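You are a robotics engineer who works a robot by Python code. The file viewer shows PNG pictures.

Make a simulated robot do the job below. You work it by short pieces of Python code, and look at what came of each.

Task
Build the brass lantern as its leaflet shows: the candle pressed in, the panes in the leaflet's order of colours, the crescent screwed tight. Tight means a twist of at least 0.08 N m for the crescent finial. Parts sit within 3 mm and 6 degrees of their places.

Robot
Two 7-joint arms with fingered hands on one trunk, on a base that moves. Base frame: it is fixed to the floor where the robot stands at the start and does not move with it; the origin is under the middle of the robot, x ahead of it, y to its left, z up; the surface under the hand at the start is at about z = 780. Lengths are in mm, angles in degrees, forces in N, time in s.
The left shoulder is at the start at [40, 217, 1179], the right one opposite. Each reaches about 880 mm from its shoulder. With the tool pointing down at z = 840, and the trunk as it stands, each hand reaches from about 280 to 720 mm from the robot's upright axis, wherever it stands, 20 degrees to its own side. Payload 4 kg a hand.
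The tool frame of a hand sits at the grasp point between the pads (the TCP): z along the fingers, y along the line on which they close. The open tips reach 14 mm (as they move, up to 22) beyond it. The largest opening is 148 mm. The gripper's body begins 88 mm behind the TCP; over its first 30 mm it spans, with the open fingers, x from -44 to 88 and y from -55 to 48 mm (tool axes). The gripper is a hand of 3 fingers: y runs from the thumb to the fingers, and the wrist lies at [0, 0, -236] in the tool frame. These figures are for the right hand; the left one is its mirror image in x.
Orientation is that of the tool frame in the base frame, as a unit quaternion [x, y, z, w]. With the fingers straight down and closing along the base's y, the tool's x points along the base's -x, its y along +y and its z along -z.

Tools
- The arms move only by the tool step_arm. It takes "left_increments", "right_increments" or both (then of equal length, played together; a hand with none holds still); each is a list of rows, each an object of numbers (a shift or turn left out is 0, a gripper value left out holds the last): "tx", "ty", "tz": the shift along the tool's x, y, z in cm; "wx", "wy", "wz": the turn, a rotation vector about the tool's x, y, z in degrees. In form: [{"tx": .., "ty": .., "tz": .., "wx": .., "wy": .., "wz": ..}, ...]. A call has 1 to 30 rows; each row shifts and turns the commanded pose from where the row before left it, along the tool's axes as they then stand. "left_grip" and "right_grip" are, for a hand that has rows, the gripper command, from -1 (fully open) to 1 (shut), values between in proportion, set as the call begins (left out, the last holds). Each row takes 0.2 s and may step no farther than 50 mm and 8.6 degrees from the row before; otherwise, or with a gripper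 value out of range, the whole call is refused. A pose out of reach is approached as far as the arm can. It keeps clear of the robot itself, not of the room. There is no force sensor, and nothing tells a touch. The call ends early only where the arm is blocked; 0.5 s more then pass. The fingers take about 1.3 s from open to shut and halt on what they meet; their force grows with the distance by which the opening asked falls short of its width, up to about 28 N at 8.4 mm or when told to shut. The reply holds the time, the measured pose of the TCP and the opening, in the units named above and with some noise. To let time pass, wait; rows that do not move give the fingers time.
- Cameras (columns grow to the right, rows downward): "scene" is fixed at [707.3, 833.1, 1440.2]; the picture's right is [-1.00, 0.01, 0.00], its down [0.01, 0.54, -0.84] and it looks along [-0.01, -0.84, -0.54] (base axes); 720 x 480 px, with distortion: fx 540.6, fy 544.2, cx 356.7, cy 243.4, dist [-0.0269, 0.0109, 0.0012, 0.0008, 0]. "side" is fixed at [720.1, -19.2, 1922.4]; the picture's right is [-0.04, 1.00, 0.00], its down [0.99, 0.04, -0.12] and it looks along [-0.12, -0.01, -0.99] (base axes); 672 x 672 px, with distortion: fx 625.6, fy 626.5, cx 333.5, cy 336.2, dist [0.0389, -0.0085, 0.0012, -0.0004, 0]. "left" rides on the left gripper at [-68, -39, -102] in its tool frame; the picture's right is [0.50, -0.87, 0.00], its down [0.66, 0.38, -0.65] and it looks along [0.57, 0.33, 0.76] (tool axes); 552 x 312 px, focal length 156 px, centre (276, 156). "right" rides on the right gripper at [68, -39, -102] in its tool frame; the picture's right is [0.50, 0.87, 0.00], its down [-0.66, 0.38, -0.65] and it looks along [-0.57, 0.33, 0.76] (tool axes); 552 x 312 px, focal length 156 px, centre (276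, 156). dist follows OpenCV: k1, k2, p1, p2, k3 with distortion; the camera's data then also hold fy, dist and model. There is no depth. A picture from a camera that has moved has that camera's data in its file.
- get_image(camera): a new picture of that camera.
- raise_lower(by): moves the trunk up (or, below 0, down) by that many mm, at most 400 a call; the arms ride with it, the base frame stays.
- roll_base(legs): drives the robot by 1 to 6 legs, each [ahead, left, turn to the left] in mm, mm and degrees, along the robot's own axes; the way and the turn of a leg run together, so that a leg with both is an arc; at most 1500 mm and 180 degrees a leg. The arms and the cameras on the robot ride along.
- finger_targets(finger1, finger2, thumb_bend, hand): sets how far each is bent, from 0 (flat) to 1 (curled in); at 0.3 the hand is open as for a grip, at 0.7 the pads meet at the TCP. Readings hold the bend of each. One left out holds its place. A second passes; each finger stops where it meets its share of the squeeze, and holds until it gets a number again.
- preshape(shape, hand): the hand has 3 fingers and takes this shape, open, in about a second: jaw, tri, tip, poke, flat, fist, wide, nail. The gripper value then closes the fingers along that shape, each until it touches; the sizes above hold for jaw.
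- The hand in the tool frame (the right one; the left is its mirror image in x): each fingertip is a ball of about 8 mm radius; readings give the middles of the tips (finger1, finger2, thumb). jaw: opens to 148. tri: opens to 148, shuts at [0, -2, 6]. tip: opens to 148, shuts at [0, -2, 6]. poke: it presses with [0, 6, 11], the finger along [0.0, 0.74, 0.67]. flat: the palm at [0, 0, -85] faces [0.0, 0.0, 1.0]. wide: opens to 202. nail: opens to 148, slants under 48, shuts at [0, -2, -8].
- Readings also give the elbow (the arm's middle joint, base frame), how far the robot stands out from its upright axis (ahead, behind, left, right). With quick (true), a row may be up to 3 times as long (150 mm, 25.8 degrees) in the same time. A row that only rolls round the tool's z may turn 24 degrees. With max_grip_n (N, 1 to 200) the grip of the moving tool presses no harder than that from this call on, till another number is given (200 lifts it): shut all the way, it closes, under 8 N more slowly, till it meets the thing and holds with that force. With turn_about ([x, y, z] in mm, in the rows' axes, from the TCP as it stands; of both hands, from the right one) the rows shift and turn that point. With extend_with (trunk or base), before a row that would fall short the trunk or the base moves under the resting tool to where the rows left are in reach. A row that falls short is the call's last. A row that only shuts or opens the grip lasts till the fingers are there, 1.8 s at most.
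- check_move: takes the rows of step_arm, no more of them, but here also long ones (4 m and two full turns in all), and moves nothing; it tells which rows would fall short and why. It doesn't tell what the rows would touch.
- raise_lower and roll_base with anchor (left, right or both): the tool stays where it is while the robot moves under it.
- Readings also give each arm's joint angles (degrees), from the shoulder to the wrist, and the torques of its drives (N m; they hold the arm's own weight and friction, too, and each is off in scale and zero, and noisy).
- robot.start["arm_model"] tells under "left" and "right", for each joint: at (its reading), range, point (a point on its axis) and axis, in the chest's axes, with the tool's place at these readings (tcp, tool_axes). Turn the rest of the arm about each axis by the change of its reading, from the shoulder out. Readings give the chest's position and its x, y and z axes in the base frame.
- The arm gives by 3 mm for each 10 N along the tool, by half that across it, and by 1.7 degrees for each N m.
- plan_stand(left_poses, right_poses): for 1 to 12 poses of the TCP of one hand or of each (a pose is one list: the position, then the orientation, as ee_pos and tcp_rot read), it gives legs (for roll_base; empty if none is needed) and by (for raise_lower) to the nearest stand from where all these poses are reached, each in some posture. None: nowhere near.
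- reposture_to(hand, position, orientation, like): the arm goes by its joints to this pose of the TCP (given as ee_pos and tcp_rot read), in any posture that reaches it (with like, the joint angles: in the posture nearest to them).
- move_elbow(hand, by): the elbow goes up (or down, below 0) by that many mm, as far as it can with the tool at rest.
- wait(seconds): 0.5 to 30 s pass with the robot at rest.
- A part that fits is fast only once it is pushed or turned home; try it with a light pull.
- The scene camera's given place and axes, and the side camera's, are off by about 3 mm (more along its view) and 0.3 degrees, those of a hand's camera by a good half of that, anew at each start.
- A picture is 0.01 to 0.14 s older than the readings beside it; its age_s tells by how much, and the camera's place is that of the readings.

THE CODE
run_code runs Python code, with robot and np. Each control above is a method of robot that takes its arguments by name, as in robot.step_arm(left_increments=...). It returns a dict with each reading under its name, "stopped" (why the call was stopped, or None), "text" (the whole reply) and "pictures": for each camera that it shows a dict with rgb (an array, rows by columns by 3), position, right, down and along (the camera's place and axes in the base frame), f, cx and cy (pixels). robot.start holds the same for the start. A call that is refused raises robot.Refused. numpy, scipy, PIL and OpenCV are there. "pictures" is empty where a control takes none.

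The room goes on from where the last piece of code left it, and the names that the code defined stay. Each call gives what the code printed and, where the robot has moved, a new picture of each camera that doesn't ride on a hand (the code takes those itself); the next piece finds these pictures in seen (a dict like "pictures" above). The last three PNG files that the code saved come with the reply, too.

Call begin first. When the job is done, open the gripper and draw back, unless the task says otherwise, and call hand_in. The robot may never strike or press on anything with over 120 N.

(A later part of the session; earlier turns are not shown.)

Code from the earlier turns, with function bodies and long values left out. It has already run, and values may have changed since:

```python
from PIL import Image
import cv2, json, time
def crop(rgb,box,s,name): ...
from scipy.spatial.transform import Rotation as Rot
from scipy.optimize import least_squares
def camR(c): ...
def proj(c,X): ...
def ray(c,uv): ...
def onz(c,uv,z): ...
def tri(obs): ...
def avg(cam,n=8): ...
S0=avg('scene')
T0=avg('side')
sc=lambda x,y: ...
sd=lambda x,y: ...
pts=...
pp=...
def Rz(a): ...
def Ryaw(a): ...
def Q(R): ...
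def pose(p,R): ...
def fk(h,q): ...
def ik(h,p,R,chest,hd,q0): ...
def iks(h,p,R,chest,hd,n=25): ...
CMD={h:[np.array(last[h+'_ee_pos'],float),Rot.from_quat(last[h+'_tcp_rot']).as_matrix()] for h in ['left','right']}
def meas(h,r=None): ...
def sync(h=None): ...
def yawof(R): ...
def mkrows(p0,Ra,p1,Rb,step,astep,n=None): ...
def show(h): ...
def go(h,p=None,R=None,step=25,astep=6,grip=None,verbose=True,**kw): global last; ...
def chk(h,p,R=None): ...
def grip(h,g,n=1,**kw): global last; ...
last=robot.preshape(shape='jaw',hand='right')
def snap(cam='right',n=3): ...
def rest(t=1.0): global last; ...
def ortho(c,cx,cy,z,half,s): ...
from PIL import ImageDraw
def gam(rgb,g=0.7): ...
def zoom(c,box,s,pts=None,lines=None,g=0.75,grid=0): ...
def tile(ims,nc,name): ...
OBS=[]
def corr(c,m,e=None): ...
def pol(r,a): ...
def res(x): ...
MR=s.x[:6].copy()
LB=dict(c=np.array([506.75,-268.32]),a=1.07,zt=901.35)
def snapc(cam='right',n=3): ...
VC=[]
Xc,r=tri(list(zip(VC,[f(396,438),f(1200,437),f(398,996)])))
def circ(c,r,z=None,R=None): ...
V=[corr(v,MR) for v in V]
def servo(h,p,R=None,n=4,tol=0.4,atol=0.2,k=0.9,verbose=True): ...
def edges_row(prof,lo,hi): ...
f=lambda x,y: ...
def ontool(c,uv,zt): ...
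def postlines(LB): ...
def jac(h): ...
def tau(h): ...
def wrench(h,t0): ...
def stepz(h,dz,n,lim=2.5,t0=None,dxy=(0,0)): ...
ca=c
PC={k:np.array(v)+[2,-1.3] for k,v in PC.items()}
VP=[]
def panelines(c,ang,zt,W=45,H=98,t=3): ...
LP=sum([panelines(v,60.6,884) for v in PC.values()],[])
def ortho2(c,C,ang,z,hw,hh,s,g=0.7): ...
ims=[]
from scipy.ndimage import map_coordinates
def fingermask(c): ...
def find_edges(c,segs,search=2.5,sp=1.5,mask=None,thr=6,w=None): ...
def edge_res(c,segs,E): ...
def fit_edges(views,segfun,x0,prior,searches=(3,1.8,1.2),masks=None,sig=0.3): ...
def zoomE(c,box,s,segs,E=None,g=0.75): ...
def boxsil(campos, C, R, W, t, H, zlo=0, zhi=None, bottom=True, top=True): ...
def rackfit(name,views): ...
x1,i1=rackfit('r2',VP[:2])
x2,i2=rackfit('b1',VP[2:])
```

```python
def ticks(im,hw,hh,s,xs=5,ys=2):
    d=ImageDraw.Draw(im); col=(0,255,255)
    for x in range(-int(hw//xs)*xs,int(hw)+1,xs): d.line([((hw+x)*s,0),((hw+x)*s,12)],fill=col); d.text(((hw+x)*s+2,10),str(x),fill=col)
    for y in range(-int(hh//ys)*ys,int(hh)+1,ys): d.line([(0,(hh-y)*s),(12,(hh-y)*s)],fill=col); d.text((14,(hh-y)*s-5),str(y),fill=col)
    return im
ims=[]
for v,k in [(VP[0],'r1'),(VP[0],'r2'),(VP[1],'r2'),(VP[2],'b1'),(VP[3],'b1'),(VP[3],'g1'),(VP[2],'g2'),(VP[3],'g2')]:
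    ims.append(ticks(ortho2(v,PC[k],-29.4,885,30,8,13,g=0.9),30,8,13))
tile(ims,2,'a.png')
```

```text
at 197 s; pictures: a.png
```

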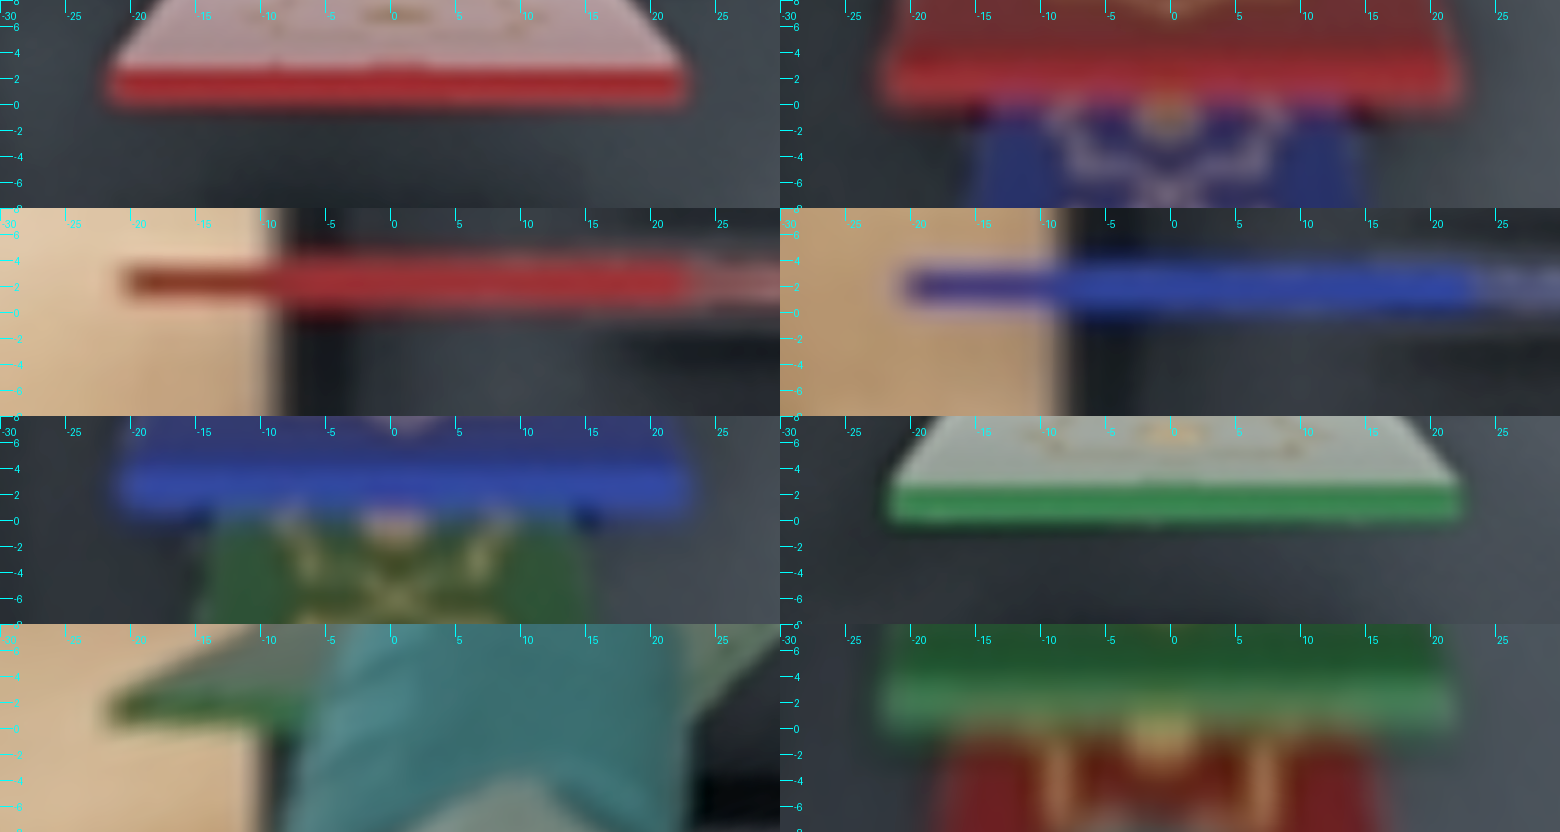

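```python
keys=['b2','r2','r1','g2','b1','g1']
A=np.array([PC[k] for k in keys])+(pol(1.7,-29.4)+pol(0.6,-119.4))[:2]
m=A.mean(0); d=(A[-1]-A[0]); print(np.linalg.norm(d)/5,np.degrees(np.arctan2(d[1],d[0])))
PC={k:m+pol(52*(i-2.5),-29.45)[:2] for i,k in enumerate(keys)}; print(np.array([PC[k] for k in keys])-A)
YP=60.5
def pregrasp(k):
    tgt=np.r_[PC[k],0]+pol(3.2,YP+90)
    go('right',tgt+[0,0,915],Ryaw(YP),astep=8,grip=0.6,verbose=False)
    go('right',tgt+[0,0,881.5],step=6,verbose=False); rest(0.5)
    servo('right',tgt+[0,0,883],Ryaw(YP),n=3,tol=0.7,atol=0.4,k=0.6)
    c=snapc(); print(last['right_fingertips']); return c
c=pregrasp('g2')
zoom(c,(216,50,336,200),8,lines=panelines(PC['g2'],YP,885,44,100)).save('a.png')
```

```text
51.94383505287224 -29.476724011764187
[[-0.25  0.1 ]
 [ 0.23  0.13]
 [ 0.11 -0.33]
 [-0.21  0.8 ]
 [ 0.07 -0.77]
 [ 0.05  0.07]]
servo 0 at [737.8 -88.2 883.1] off [ 0.61 -0.02  0.1 ] roff [-0.12  0.2   0.01] cmd-meas [-0.61  0.02 -1.6 ]
[[20.6, 10.8, 6.1], [-19.8, 11.3, 5.8], [0.1, -22.7, 6.7]]
at 202 s; pictures: scene, side, a.png
```

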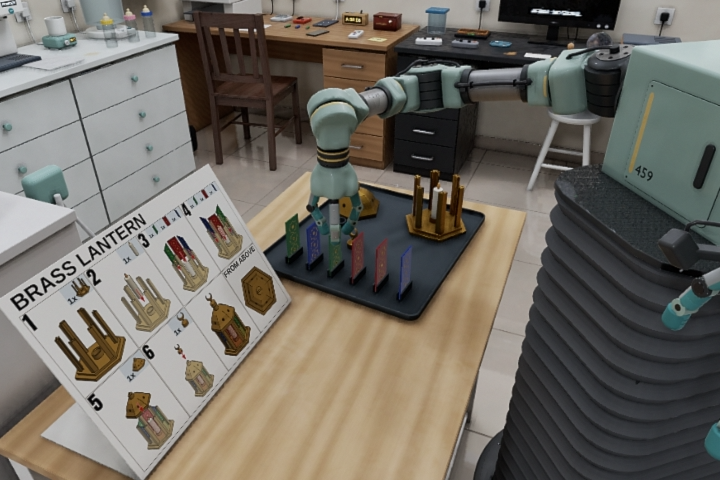

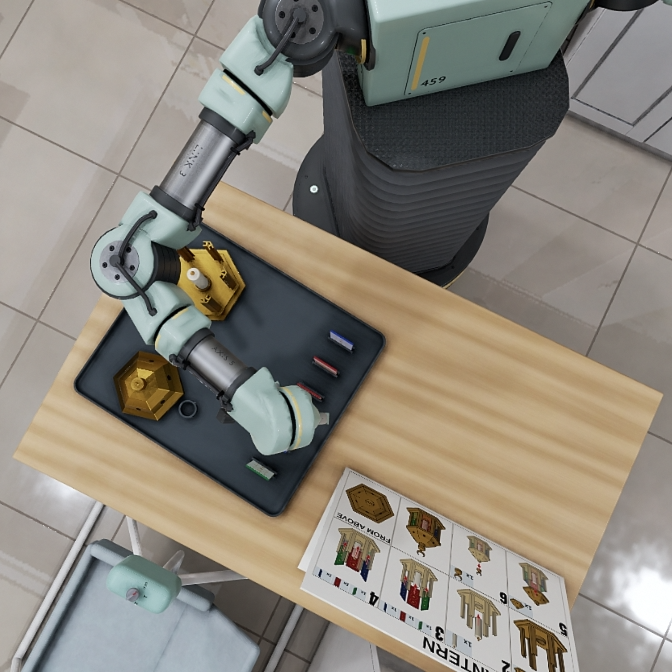

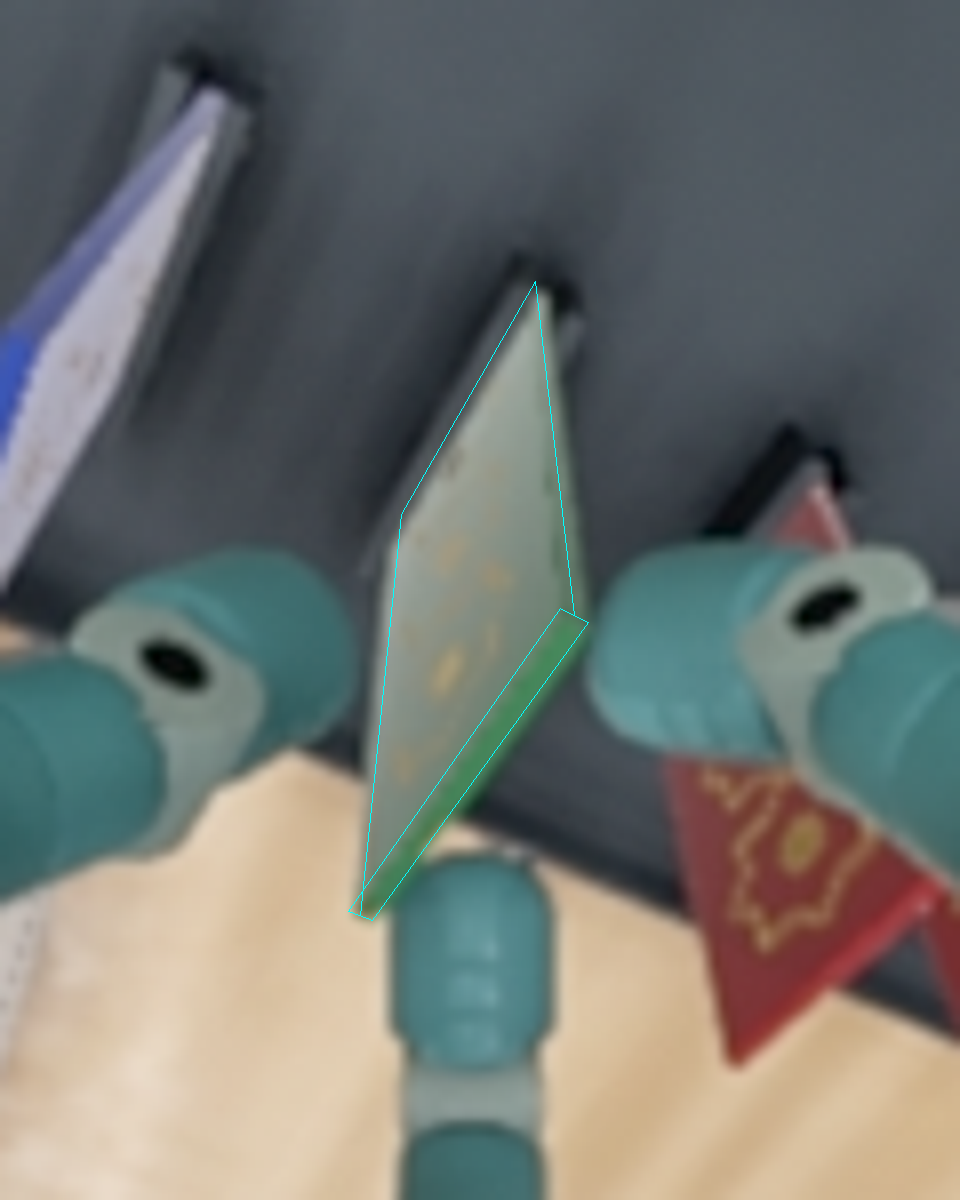

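```python
grip('right',0.8,n=2)
grip('right',1.0,max_grip_n=7); show('right'); c1=snapc()
grip('right',1.0,max_grip_n=16); rest(0.5); show('right'); c2=snapc()
go('right',CMD['right'][0]+[0,0,24],step=4); 
go('right',CMD['right'][0]+[0,0,40],step=10); rest(0.5); c3=snapc(); print(last['right_fingertips'],last['right_width'])
LL=panelines(PC['g2'],YP,885,44,100)
tile([zoom(c1,(236,60,316,190),7,lines=LL),zoom(c2,(236,60,316,190),7,lines=LL),zoom(c3,(236,60,316,190),7)],3,'a.png')
```

```text
grip 0.8 w 14.3 [0.7, 0.7, 0.66] [[8.3, 4.5, 2.6], [-8.5, 6.6, 3.0], [-0.2, -11.5, 4.3]] None
grip 1.0 w 10.7 [0.71, 0.71, 0.67] [[6.3, 5.2, 2.9], [-7.1, 5.0, 3.2], [0.0, -11.0, 4.7]] None
right p [737.8 -88.3 883.1] err [ 0.61 -0.12  1.6 ] rerr [-0.12  0.2   0.01] yaw 60.5 w 10.7 q [70.5, 52.8, -70.6, 92.4, -139.9, 115.4, 43.4] stop None
grip 1.0 w 9.1 [0.71, 0.71, 0.68] [[5.3, 4.1, 2.9], [-5.7, 3.9, 2.8], [0.7, -9.7, 3.9]] None
right p [737.8 -88.4 883.1] err [ 0.61 -0.22  1.6 ] rerr [-0.21  0.14  0.01] yaw 60.5 w 9.1 q [70.5, 52.8, -70.6, 92.4, -140.0, 115.4, 43.4] stop None
right p [736.6 -88.9 907.4] err [-0.59 -0.72  1.9 ] rerr [-0.12  0.2   0.01] yaw 60.5 w 9.1 q [73.6, 53.2, -71.2, 93.0, -139.5, 118.3, 42.3] stop None
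right p [736.  -87.7 946.7] err [-1.19  0.48  1.2 ] rerr [-0.21  0.14  0.01] yaw 60.5 w 9.1 q [79.2, 53.5, -72.4, 93.6, -138.8, 123.2, 40.4] stop None
[[5.3, 4.1, 2.9], [-5.7, 3.9, 2.8], [0.7, -9.7, 3.9]] 9.1
at 209 s; pictures: scene, side, a.png
```

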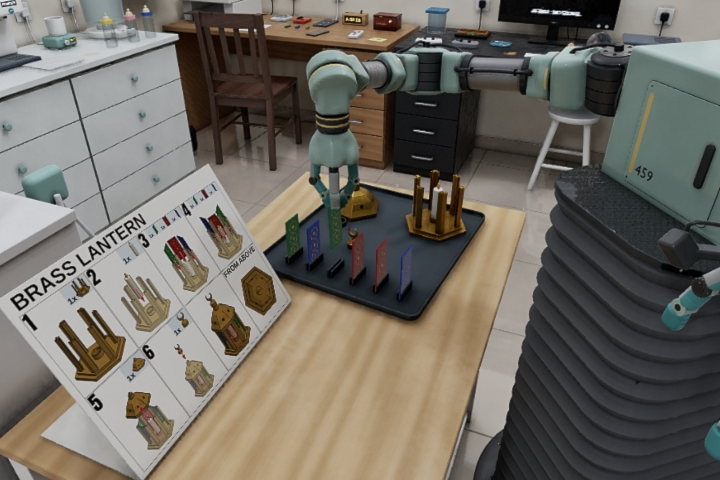

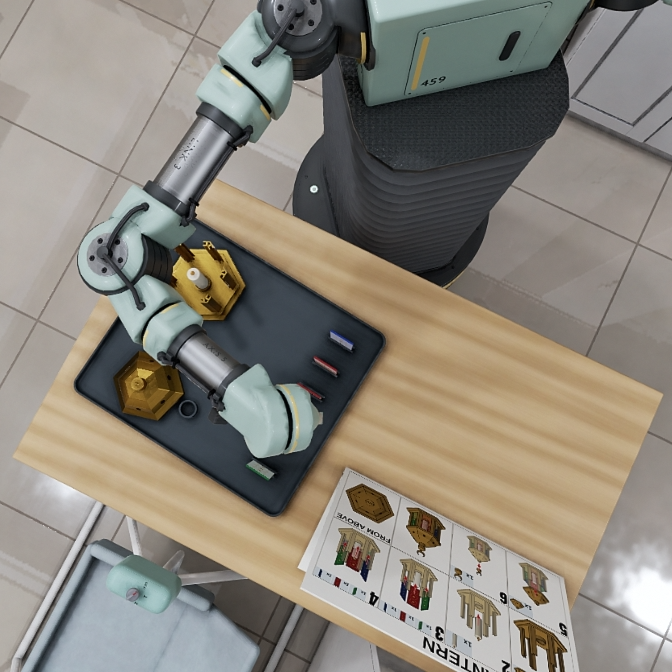

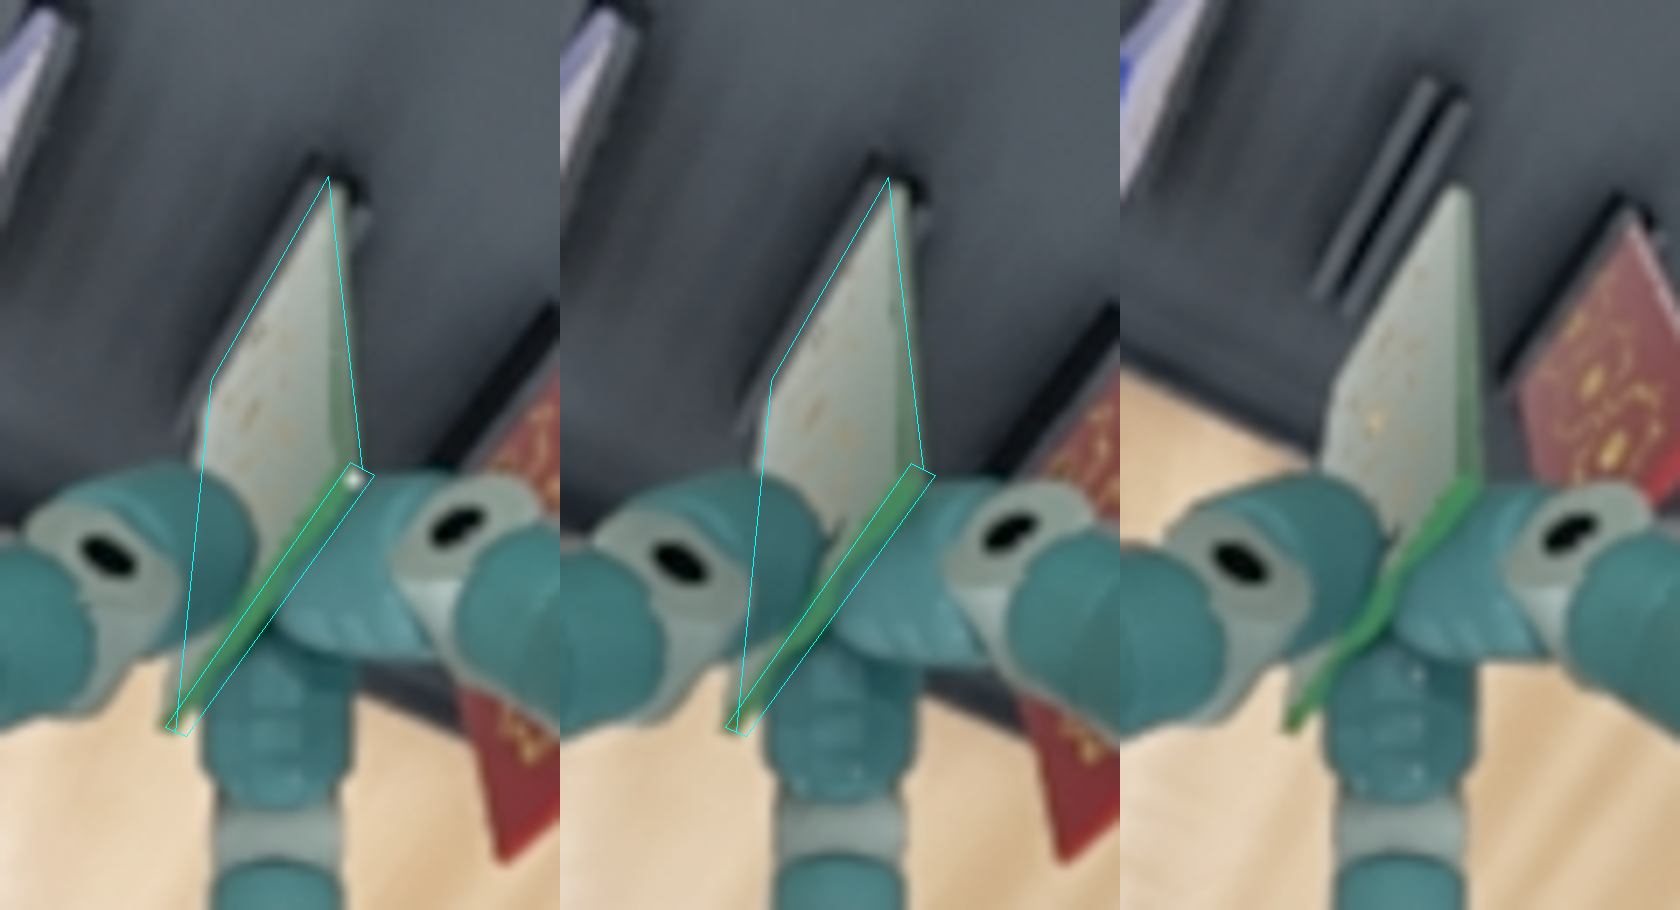

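```python
from scipy.ndimage import spline_filter
allv=V+VC+VP
cp=np.mean([v['tR'].T@(v['position']-v['tp']) for v in allv],0); cR=np.mean([camR(v)@v['tR'] for v in allv],0)
print(cp,cR,np.std([v['tR'].T@(v['position']-v['tp']) for v in allv],0))
def toolcam(c):
    return dict(position=cp,right=cR[0],down=cR[1],along=cR[2],f=c['f'],cx=c['cx'],cy=c['cy'],rgb=c['rgb'])
def find_edges(c,segs,search=2.5,sp=1.5,mask=None,thr=0.10):
    if 'sp' not in c:
        im=(c['rgb']/255.)**2.2; c['sp']=[spline_filter(im[...,j],3) for j in range(3)]
    H,W=c['rgb'].shape[:2]; out=[]; ts=np.arange(-search-0.75,search+0.76,0.125)
    for k,(A,B) in enumerate(segs):
        a,b=proj(c,[A,B]); Ln=np.linalg.norm(b-a)
        if Ln<1.5: continue
        d=(b-a)/Ln; nn=np.array([-d[1],d[0]])
        for s in np.arange(sp/2,Ln,sp):
            p=a+d*s
            if not(3<p[0]<W-4 and 3<p[1]<H-4): continue
            if mask is not None and mask[int(p[1]),int(p[0])]: continue
            q=(p+d*np.array([-.6,0,.6])[:,None,None]+ts[None,:,None]*nn-0.5).reshape(-1,2)
            pr=np.stack([map_coordinates(c['sp'][j],[q[:,1],q[:,0]],order=3,prefilter=False).reshape(3,-1).mean(0) for j in range(3)],1)
            g=np.linalg.norm(pr[8:]-pr[:-8],axis=1)/(np.linalg.norm(pr,axis=1).mean()+0.01); tt=ts[4:-4]
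            loc=[i for i in range(1,len(g)-1) if g[i]>=g[i-1] and g[i]>g[i+1] and g[i]>thr]
            if not loc: continue
            i=max(loc,key=lambda i:g[i]*np.exp(-0.5*(tt[i]/(search*0.8))**2))
            dd=0.5*(g[i-1]-g[i+1])/(g[i-1]-2*g[i]+g[i+1])*0.125
            out.append((k,p+nn*(tt[i]+dd),g[i]))
    return out
PW,PT,PH=44.,3.,100.
def paneT(x):  # x: grip-point offset x,y, top z, rx, ry, rz (deg); pivot 5 mm under the top
    R=Rot.from_rotvec(np.radians(x[3:6])).as_matrix(); return np.array(x[:3])+[0,0,5]-R@[0,0,5],R
def panesegs(x,i=0):
    C,R=paneT(x); P=lambda a,b,z:C+R@np.array([a,b,z]); w=PW/2;t=PT/2
    return [(P(w-3,-t,PH),P(-w+3,-t,PH)),(P(w,t,22),P(w,t,PH-6)),(P(-w,-t,PH-6),P(-w,-t,74)),
            (P(w,-t,0),P(w,t,0)),(P(-w,-t,0),P(-w,t,0)),(P(-w+1,t,0),P(-w+8,t,0)),(P(-w,-t,2),P(-w,-t,9)),(P(w-1,-t,0),P(w-10,-t,0))]
def fitpane(c,x0=(0,-2.9,-2,0,0,0),searches=(3,1.8,1.2)):
    ct=toolcam(c)
    x,Es,r,n=fit_edges([ct],panesegs,x0,[1.5,0.6,1.5,3,2,1.5],searches=searches)
    C,R=paneT(x); print('pane',x,'bottom',C+R@[0,0,PH],'res %.2f'%r,n)
    return x,zoomE(ct,(246,70,306,180),9,panesegs(x),Es[0])
xp,im=fitpane(c3); _,im2=fitpane(c2); tile([im,im2],2,'a.png')
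```

```text
[  69.62  -39.48 -101.98] [[ 0.5   0.87  0.  ]
 [-0.66  0.38 -0.65]
 [-0.56  0.33  0.76]] [1.08 1.31 0.83]
pane [-2.86 -1.82  2.42 -1.55 -1.96  0.16] bottom [ -6.11   0.74 102.33] res 0.13 56
pane [-0.36 -2.81 -0.43 -2.14 -1.82  0.84] bottom [-3.4   0.71 99.46] res 0.11 58
at 209 s; pictures: a.png
```

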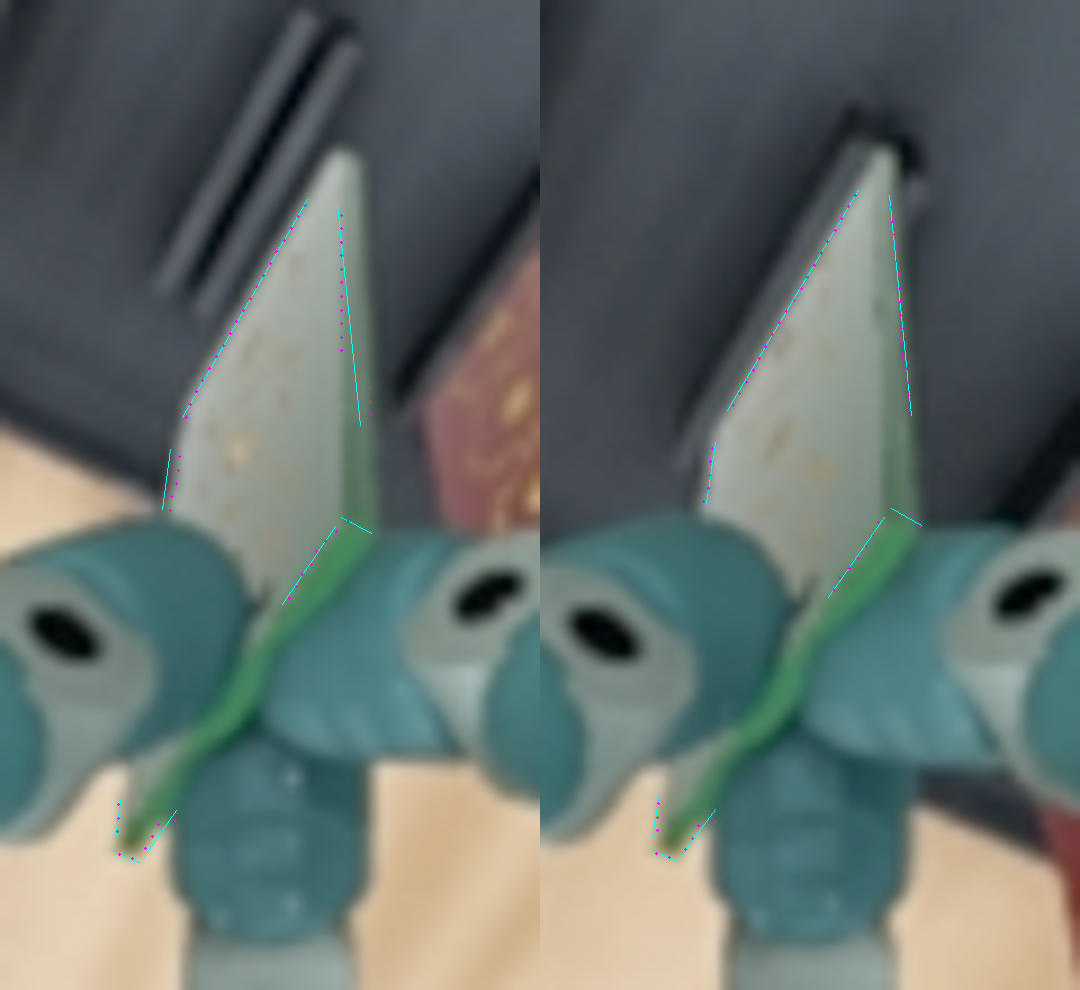

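```python
for v in allv: print(v['tR'].T@(v['position']-v['tp']), np.degrees(Rot.from_matrix(camR(v)@v['tR']@cR.T).as_rotvec()))
for i in range(4):
    p=robot.get_image(camera='right')['pictures']['right']; print(p['position'],p['along'])
ct=toolcam(c3)
def ony(c,uv,y):
    v=ray(c,uv); return c['position']+v*(y-c['position'][1])/v[1]
def onzz(c,uv,z): return onz(c,uv,z)
f=lambda x,y:np.array((246+x/9,70+y/9))
for nm,u in [('nb',(338,150)),('fb',(183,418)),('nt',(347,522)),('ft',(120,850))]: print(nm,ony(ct,f(*u),-4.4),ony(ct,f(*u),-3.4))
sc3=snap('scene',4); u=proj(sc3,meas('right')[0])[0].astype(int)
zoom(sc3,(u[0]-25,u[1]-20,u[0]+25,u[1]+60),12,g=0.9).save('a.png'); print(u)
```

```text
[  67.48  -39.03 -102.07] [-0.05  0.01 -0.11]
[  70.33  -39.86 -102.16] [ 0.06 -0.1  -0.16]
[  70.05  -40.18 -103.1 ] [-0.08  0.04 -0.07]
[  69.41  -42.6  -103.3 ] [-0.11  0.06  0.  ]
[  70.96  -38.46 -102.15] [0.04 0.11 0.14]
[ 70.94 -39.95 -99.86] [ 0.2   0.02 -0.11]
[  70.38  -39.06 -102.95] [-0.04 -0.08  0.09]
[  69.65  -39.4  -101.25] [-0.07 -0.06  0.07]
[  70.43  -37.23 -101.38] [-0.02  0.12 -0.1 ]
[  69.18  -38.94 -101.25] [-0.1   0.11 -0.01]
[  67.67  -38.4  -101.75] [ 0.01 -0.04  0.03]
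[  70.74  -40.17 -102.47] [-0.05 -0.12 -0.04]
[  69.06  -41.75 -102.37] [0.08 0.01 0.18]
[  68.24  -38.4  -101.87] [ 0.04 -0.03  0.12]
[  69.85  -38.8  -101.78] [ 0.08 -0.04 -0.03]
[ 738.4 -165.9 1048.5] [-0.01  0.65 -0.76]
[ 738.4 -165.9 1048.5] [-0.01  0.65 -0.76]
[ 738.4 -165.9 1048.5] [-0.01  0.65 -0.76]
[ 738.4 -165.9 1048.5] [-0.01  0.65 -0.76]
nb [25.73 -4.4  82.48] [24.48 -3.4  87.73]
fb [-15.95  -4.4   81.89] [-18.39  -3.4   87.13]
nt [21.38 -4.4  -1.44] [20.01 -3.4   1.43]
ft [-20.67  -4.4   -2.19] [-23.25  -3.4    0.66]
[335 200]
at 209 s; pictures: a.png
```

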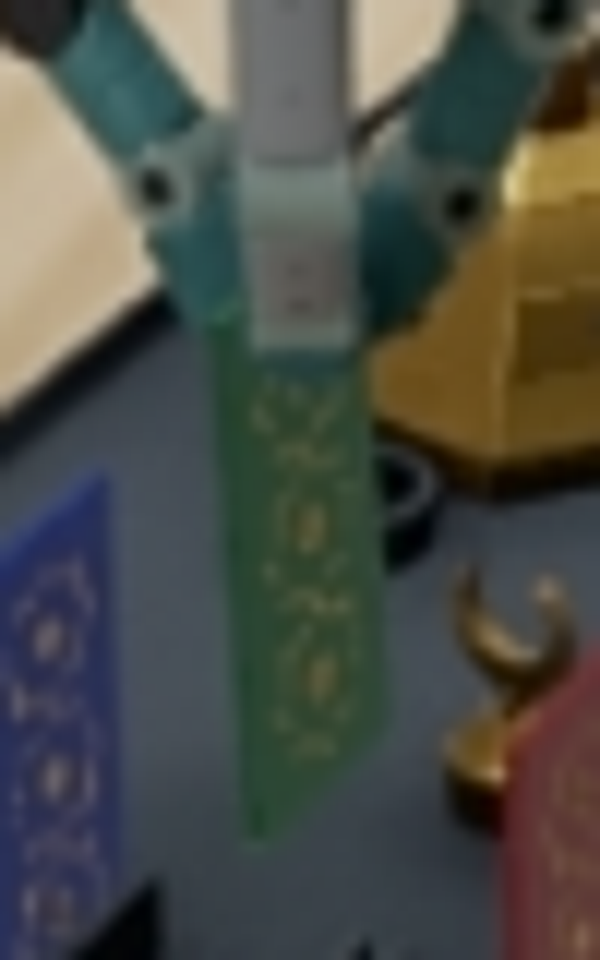

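```python
Vraw=[corr(v,np.r_[-MR[:3],-MR[3:]]) for v in V]
def res2(x):
    cx,cy,zp=506.75,-268.32,901.35; a0,Rp,Rb,zb,zc=x[:5]; E=x[5:].reshape(8,3)
    out=[]
    cs=[corr(V[i],np.zeros(6),E[i]) for i in range(8)]
    for i,j,uv in OBS:
        ca_=240+60*(i//2)+a0
        if j<6: X=pol(Rp,ca_+[30,-30,90,-90,150,-150][j])+[cx,cy,zp]
        elif j<10: X=pol(Rb,ca_+[30,-30,90,-90][j-6])+[cx,cy,zb]
        else: X=np.array([cx,cy,zc])
        out+=list((proj(cs[i],X)[0]-uv)/0.3)
    return np.r_[out,E.ravel()/1.5]
s=least_squares(res2,np.r_[1,60,77,792,809,np.zeros(24)],loss='soft_l1'); print(s.x[:5],np.sqrt(np.mean((s.fun[:2*len(OBS)]*.3)**2)))
E=s.x[5:].reshape(8,3)
for i,v in enumerate(V):
    Rt=camR(v).T@cR; t=v['position']+E[i]-Rt@cp; cmd=np.array([505,-267,[935,880][i%2]])
    print('vis-cmd',t-cmd,'cam-vis',-E[i],'read-vis',v['tp']-t)
```

```text
[  1.07  59.94  76.5  794.43 807.07] 0.4525365067764917
vis-cmd [ 1.16 -0.2   0.37] cam-vis [ 0.19  0.53 -0.25] read-vis [-1.36 -0.9  -0.27]
vis-cmd [ 0.45 -0.71  0.46] cam-vis [-1.31 -0.06  0.81] read-vis [-0.75  0.41  0.54]
vis-cmd [1.01 0.01 0.8 ] cam-vis [ 0.14 -0.81  0.2 ] read-vis [-0.71 -0.31 -0.8 ]
vis-cmd [ 0.76 -0.21  0.59] cam-vis [0.57 0.21 0.27] read-vis [-2.76  0.01 -0.89]
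vis-cmd [ 0.66 -0.94  1.21] cam-vis [ 0.25 -0.04 -0.17] read-vis [-0.36  1.24 -0.41]
vis-cmd [ 0.25 -0.65  1.36] cam-vis [-0.82  0.15 -0.61] read-vis [-1.85  0.35  1.24]
vis-cmd [ 1.04 -0.92  1.16] cam-vis [0.41 0.05 0.34] read-vis [-0.64  0.02 -0.56]
vis-cmd [1.93 0.16 1.16] cam-vis [-0.59 -0.28 -0.69] read-vis [-0.83 -0.26  0.14]
at 209 s; pictures: none, as the robot has not moved
```

```python
def panesegs(x,i=0):
    C,R=paneT(x); P=lambda a,b,z:C+R@np.array([a,b,z]); w=PW/2;t=PT/2
    return [(P(w-3,-t,PH),P(-w+3,-t,PH)),(P(w,t,8),P(w,t,PH-6)),(P(-w,-t,PH-6),P(-w,-t,74)),
            (P(w,-t,0),P(w,t,0)),(P(-w,-t,0),P(-w,t,0)),(P(-w+1,t,0),P(-w+6,t,0)),(P(-w,-t,2),P(-w,-t,9)),(P(w-1,-t,0),P(w-10,-t,0)),(P(w,-t,6),P(w,-t,50))]
xp,im=fitpane(c3,(0,-3,-1.5,-1.7,0,0),searches=(1.2,1,0.8))
C,R=paneT(xp); tp,tR=CMD['right']; tp=tp+[0.5,0,1]
cor=np.array([C+R@[a*22,0,z] for a,z in [(1,0),(1,100),(-1,100),(-1,0),(1,0)]])@tR.T+tp
# scene camera offset from known points
LB_top=[np.r_[LB['c'],901.35]+pol(53.5,a) for a in (-88.9,-148.9,151.1,91.1,31.1,-28.9)]
obs=[sc(*pp[k][0]) for k in 'fabcde']+[sc(446,216)]; Xs=LB_top+[Xc]
for k,(a,b) in {'g1':((238,317),(179,361)),'b1':((342,347),(284,393)),'g2':((453,378),(394,426)),'r1':((567,410),(512,460)),'r2':((686,443),(632,495)),'b2':((806,479),(757,532))}.items():
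    Xs+=[np.r_[PC[k],885]+pol(22,YP+180),np.r_[PC[k],885]+pol(22,YP)]; obs+=[sc(*a),sc(*b)]
s=least_squares(lambda m:np.r_[(proj(corr(S0,m),Xs)-obs).ravel()/0.4,m[:3]/3,m[3:]/0.3],np.zeros(6)); MS=s.x; print(MS,s.fun[:-6].std()*.4)
obs=[sd(*pp[k][1]) for k in 'fabcde']+[sd(509,874)]+[sd(*pts[k+' '+e][1]) for k in ['g1','b1','g2','r1','r2','b2'] for e in 'ab']
s=least_squares(lambda m:np.r_[(proj(corr(T0,m),Xs)-obs).ravel()/0.4,m[:3]/3,m[3:]/0.3],np.zeros(6)); MT=s.x; print(MT,s.fun[:-6].std()*.4)
tile([im,zoom(corr(sc3,MS),(u[0]-25,u[1]-20,u[0]+25,u[1]+60),12,g=0.9,lines=[cor])],2,'a.png')
```

```text
pane [-0.37 -3.08 -0.99 -1.91  0.52 -0.09] bottom [ 0.5   0.08 98.96] res 0.08 80
[-4.09 -6.34 -2.96  0.08 -0.14 -0.4 ] 0.3692689865059655
[-1.99  0.35 -0.67  0.24  0.04 -0.11] 0.38994635477666967
at 209 s; pictures: a.png
```

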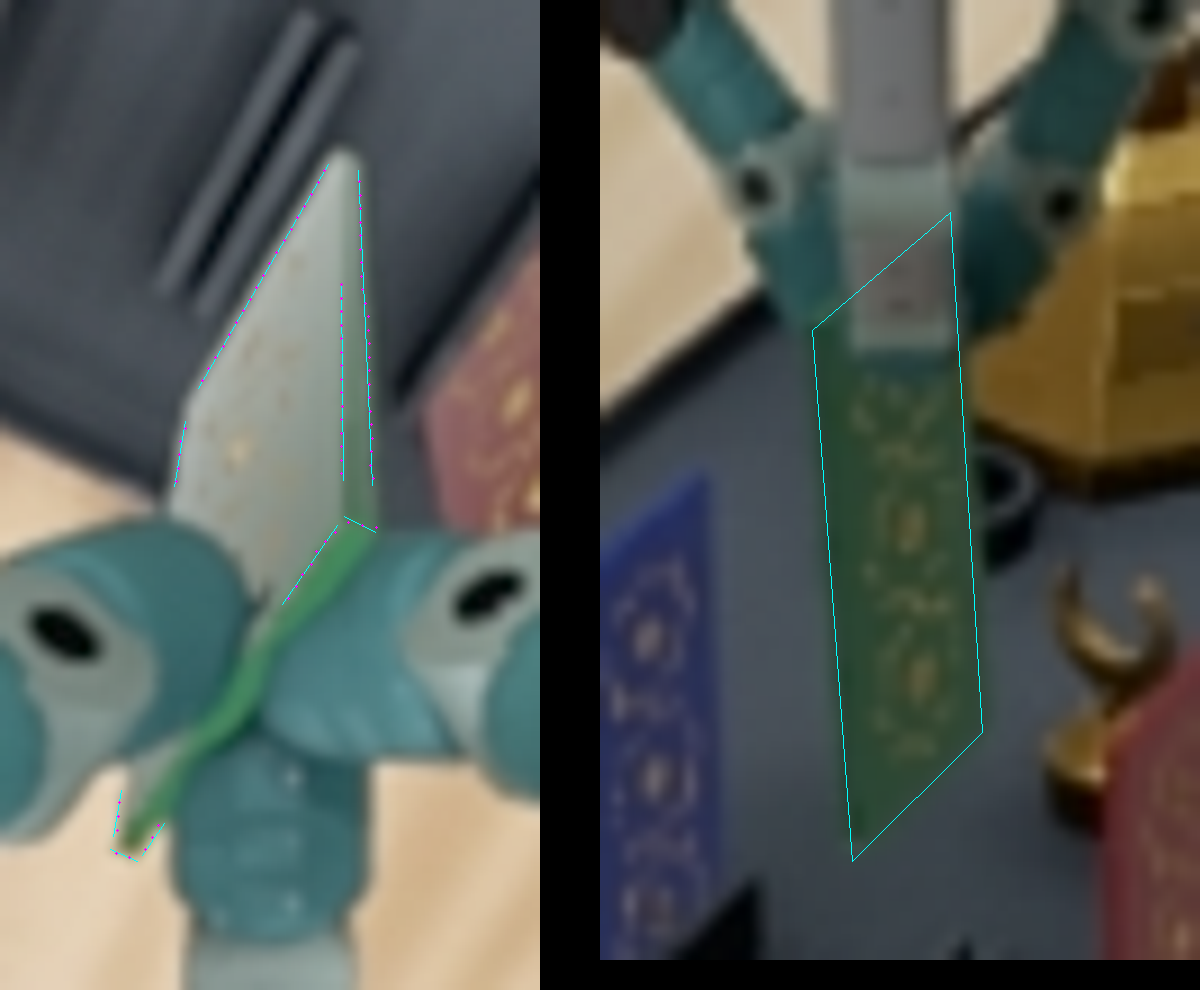

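```python
from scipy.spatial import ConvexHull
GEO=dict(ao=51.8,ai=43.5,lx=18.0,Rb=76.5,hb=107.,R2=65.,h2=100.)
def lant_segs(G):
    S=[]
    for k in range(6):
        n=pol(1,60*k); t=pol(1,60*k+90); P=lambda y,x,z:n*y+t*x+np.array([0,0,z])
        xo=G['ao']*np.tan(np.pi/6); xi=G['ai']*np.tan(np.pi/6)
        for s in (1,-1):
            S.append((P(G['ao'],s*(G['lx']+1),0),P(G['ao'],s*(xo-1),0)))
            S.append((P(G['ai'],s*(G['lx']+1),0),P(G['ai'],s*(xi-1),0)))
            S.append((P(G['ao'],s*G['lx'],-2),P(G['ao'],s*G['lx'],-85)))
            S.append((P(G['ai'],s*G['lx'],-2),P(G['ai'],s*G['lx'],-85)))
        S.append((P(G['ao'],xo,-2),P(G['ao'],xo,-85)))
        S.append((P(G['Rb']*.866,-G['Rb']/2+2,-G['hb']),P(G['Rb']*.866,G['Rb']/2-2,-G['hb'])))
    return np.array(S)
def hull(pts): return ConvexHull(np.array(pts)).equations
def lant_hulls(G):
    Hs=[]
    for k in range(6):
        pts=[pol(G['ao']/.866,60*k+30)]
        for kk,s in ((k,1),(k+1,-1)):
            for y in (G['ao'],G['ai']): pts.append(pol(y,60*kk)+pol(s*G['lx'],60*kk+90))
        Hs.append(hull([p+[0,0,z] for p in pts for z in (0,-101)]))
    Hs.append(hull([pol(G['R2'],30+60*k)+[0,0,z] for k in range(6) for z in (-100,-108)]))
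    Hs.append(hull([pol(12,30*k)+[0,0,z] for k in range(12) for z in (-15,-100)]))
    return Hs
def boxhull(C,R,w,t,z0,z1): return hull([C+R@[a*w,b*t,z] for a in(1,-1) for b in (1,-1) for z in (z0,z1)])
def hit(Hs,o,D,tmin,tmax,grow=0):
    res=np.zeros(len(D),bool)
    for Hq in Hs:
        a=D@Hq[:,:3].T; b=-(o@Hq[:,:3].T+Hq[:,3]-grow)
        with np.errstate(divide='ignore',invalid='ignore'): t=b/a
        lo=np.maximum(np.where(a<0,t,-1e9).max(1),tmin); hi=np.minimum(np.where(a>0,t,1e9).min(1),tmax)
        res|=lo<hi
    return res
def vis_segs(S,o,Hs,extra=(),grow_extra=1.5):
    # split into short pieces; keep those visible and on a silhouette (one side free of the own body)
    out=[]
    for k,(A,B) in enumerate(S):
        n=max(1,int(np.linalg.norm(B-A)/4)); f=np.linspace(0,1,n+1); M=A+((f[:-1]+f[1:])/2)[:,None]*(B-A)
        D=M-o; L=np.linalg.norm(D,axis=1); D=D/L[:,None]
        side=np.cross(D,(B-A)/np.linalg.norm(B-A)); side/=np.linalg.norm(side,axis=1)[:,None]
        occ=hit(Hs,o,D,0,L-0.3,-0.05)
        if len(extra): occ|=hit(extra,o,D,0,L+60,grow_extra)
        free=np.zeros(n,bool)
        for s in (1,-1):
            ok=np.ones(n,bool)
            for dd in (0.4,2.5):
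                D2=M+s*dd*side-o; D2/=np.linalg.norm(D2,axis=1)[:,None]
                ok&=~hit(Hs,o,D2,0,L+25)
            free|=ok
        for j in np.where(~occ&free)[0]: out.append((k,f[j],f[j+1]))
    return out
def pieces(S,vs): return np.array([[S[k,0]+a*(S[k,1]-S[k,0]),S[k,0]+b*(S[k,1]-S[k,0])] for k,a,b in vs])
HL=lant_hulls(GEO); gk=['ao','ai','lx','Rb','hb']
C0=np.r_[LB['c'],901.35]
VS=[vis_segs(lant_segs(GEO),Rz(1.07).T@(v['position']-C0),HL) for v in V]
def sf(x,i):
    G=dict(GEO); G.update(zip(gk,x[:5])); return pieces(lant_segs(G),VS[i])@Rz(x[5]).T+C0-x[6+3*i:9+3*i]
t=time.time()
x,Es,r,n=fit_edges(V,sf,[GEO[k] for k in gk]+[1.07]+list(E.ravel()),[1,1,1,2,3,1]+[1.0]*24,searches=(1.5,1.0),masks=[fingermask(v) for v in V])
print(x[:6],r,n,time.time()-t); print(x[6:].reshape(8,3))
tile([zoomE(V[i],(186,25,366,225),4.5,sf(x,i),Es[i]) for i in (3,6)],2,'a.png')
```

```text
[ 52.18  44.15  18.35  76.33 108.41   0.97] 0.16593824307588934 3595 30.905152320861816
[[-0.58 -0.76 -0.11]
 [ 0.92 -0.01 -0.66]
 [ 0.01  0.53 -0.62]
 [-0.66 -0.38 -0.66]
 [-0.33 -0.28 -0.45]
 [ 1.14 -0.63  0.12]
 [-0.    0.37 -0.31]
 [ 0.67  0.57  0.57]]
at 209 s; pictures: a.png
```

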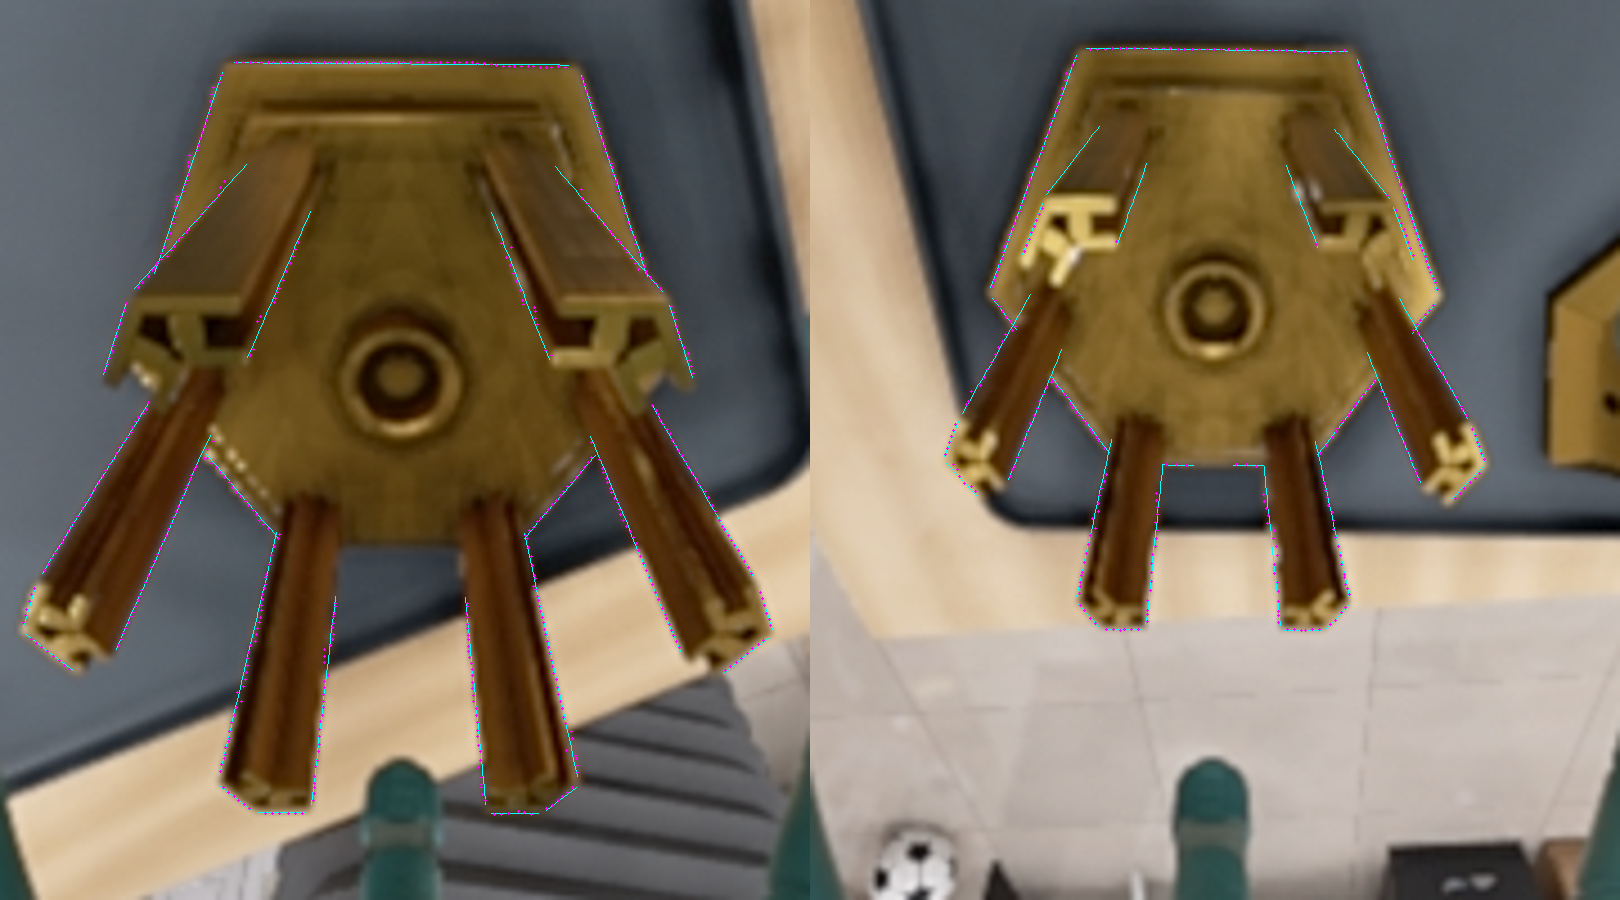

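```python
GEO.update(zip(gk,x[:5])); LS=lant_segs(GEO); HL=lant_hulls(GEO); AP=48.15
LB=dict(c=np.array([506.75,-268.32]),a=1.0,zt=901.5)
placed=[]
def world2lant(X,L): return (np.array(X)-L[0])@L[1]
def fitlant(c,extra_w=(),searches=(2.5,1.4,1.0)):
    C=np.r_[LB['c'],LB['zt']]; R=Rz(LB['a'])
    ex=[hull(world2lant(p,(C,R))) for p in extra_w]
    for a in placed: ex.append(boxhull(pol(AP,a),Rz(a-90),22,1.5,-100,0))
    pcs=pieces(LS,vis_segs(LS,R.T@(c['position']-C),HL,ex))
    T=lambda x:(C+x[:3],Rot.from_rotvec(np.radians(x[3:6])).as_matrix()@R)
    sf=lambda x,i:pcs@T(x)[1].T+T(x)[0]
    x,Es,r,n=fit_edges([c],sf,np.zeros(6),[3,3,1.0,.12,.12,1.0],searches=searches,masks=[fingermask(c)],sig=0.5)
    return T(x),x,r,n,sf(x,0),Es[0]
def cam2tool(c):
    Rt=camR(c).T@camR(toolcam(c)); return c['position']-Rt@cp,Rt
def slotlines(L,a):
    n=pol(1,a);t=pol(1,a+90); out=[]
    for s in (1,-1): out.append(np.array([n*(AP+y)+t*s*x for x,y in [(18.3,2),(22.6,2),(22.6,-2),(18.3,-2)]])@L[1].T+L[0])
    return out
def measure(a,refit=True,name='a.png',c=None):
    global xp,cm
    cm=c=c or snapc(n=4)
    if refit: xp,imp=fitpane(c,xp,searches=(1.0,0.8))
    tp,tR=cam2tool(c); C,R=paneT(xp)
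    pw=np.array([C+R@[x*22,y*1.5,z] for x in(1,-1) for y in (1,-1) for z in (0,PH)])@tR.T+tp
    L,x,r,n,sg,E=fitlant(c,[pw])
    F=Rz(a)  # slot frame: x outward, y tangential
    b=world2lant(tp+tR@(C+R@[0,0,PH]),L)@F-[AP,0,0]
    Rs=F.T@L[1].T@tR@R; want=Ryaw(90) if Rs[0,1]<0 else Ryaw(-90)
    w=np.degrees(Rot.from_matrix(Rs@want.T).as_rotvec())
    print('lant',x,'res %.2f'%r,n,'| bottom (out,tan,up)',b,'rot',w)
    im=zoom(c,(216,50,336,170),8,lines=[(s,(255,255,0)) for s in slotlines(L,a)]+[np.array(s) for s in sg])
    im2=zoom(c,(251,72,301,127),17,lines=[(s,(255,255,0)) for s in slotlines(L,a)]+[(pw[[1,3,7,5,1]],(255,0,255))])
    tile([im,im2],2,name)
    return b,w,L[1]@F
def hover(a,yaw,h=10):
    C,R=paneT(xp); Rh=Ryaw(yaw)@R.T; bt=C+R@[0,0,PH]
    return np.r_[LB['c'],LB['zt']+h]+pol(AP,a+LB['a'])-Rh@bt-BIAS,Rh
BIAS=np.array([0.9,-0.4,1.0])
def correct(b,w,F,up,rot=True):
    C,R=paneT(xp); bt=C+R@[0,0,PH]; p0,Ra=CMD['right']
    Rb=Rot.from_rotvec(-np.radians(F@w)).as_matrix()@Ra if rot else Ra
    go('right',p0+Ra@bt+F@(np.array([0,0,up])-b)-Rb@bt,Rb,step=2.5,verbose=False); rest(0.7)
p,Rh=hover(60,151.0,10)
go('right',[737,-88,1030],verbose=False)
go('right',p+[0,0,22],Rh,verbose=False)
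go('right',p,step=6); rest(1)
b,w,F=measure(60)
```

```text
right p [ 529.6 -230.3 1010.5] err [ 1.61 -1.49  1.09] rerr [-0.07 -0.13  0.12] yaw 151.0 w 9.1 q [96.8, 94.3, -80.9, 132.5, -122.4, 124.5, -50.2] stop None
pane [-0.45 -3.09 -0.86 -2.16  0.4  -0.15] bottom [ 0.22  0.48 99.07] res 0.06 73
lant [-0.54  0.46 -0.45  0.   -0.02  0.18] res 0.11 128 | bottom (out,tan,up) [-0.99 -0.95 11.18] rot [ 0.12  0.1  -0.11]
at 216 s; pictures: scene, side, a.png
```

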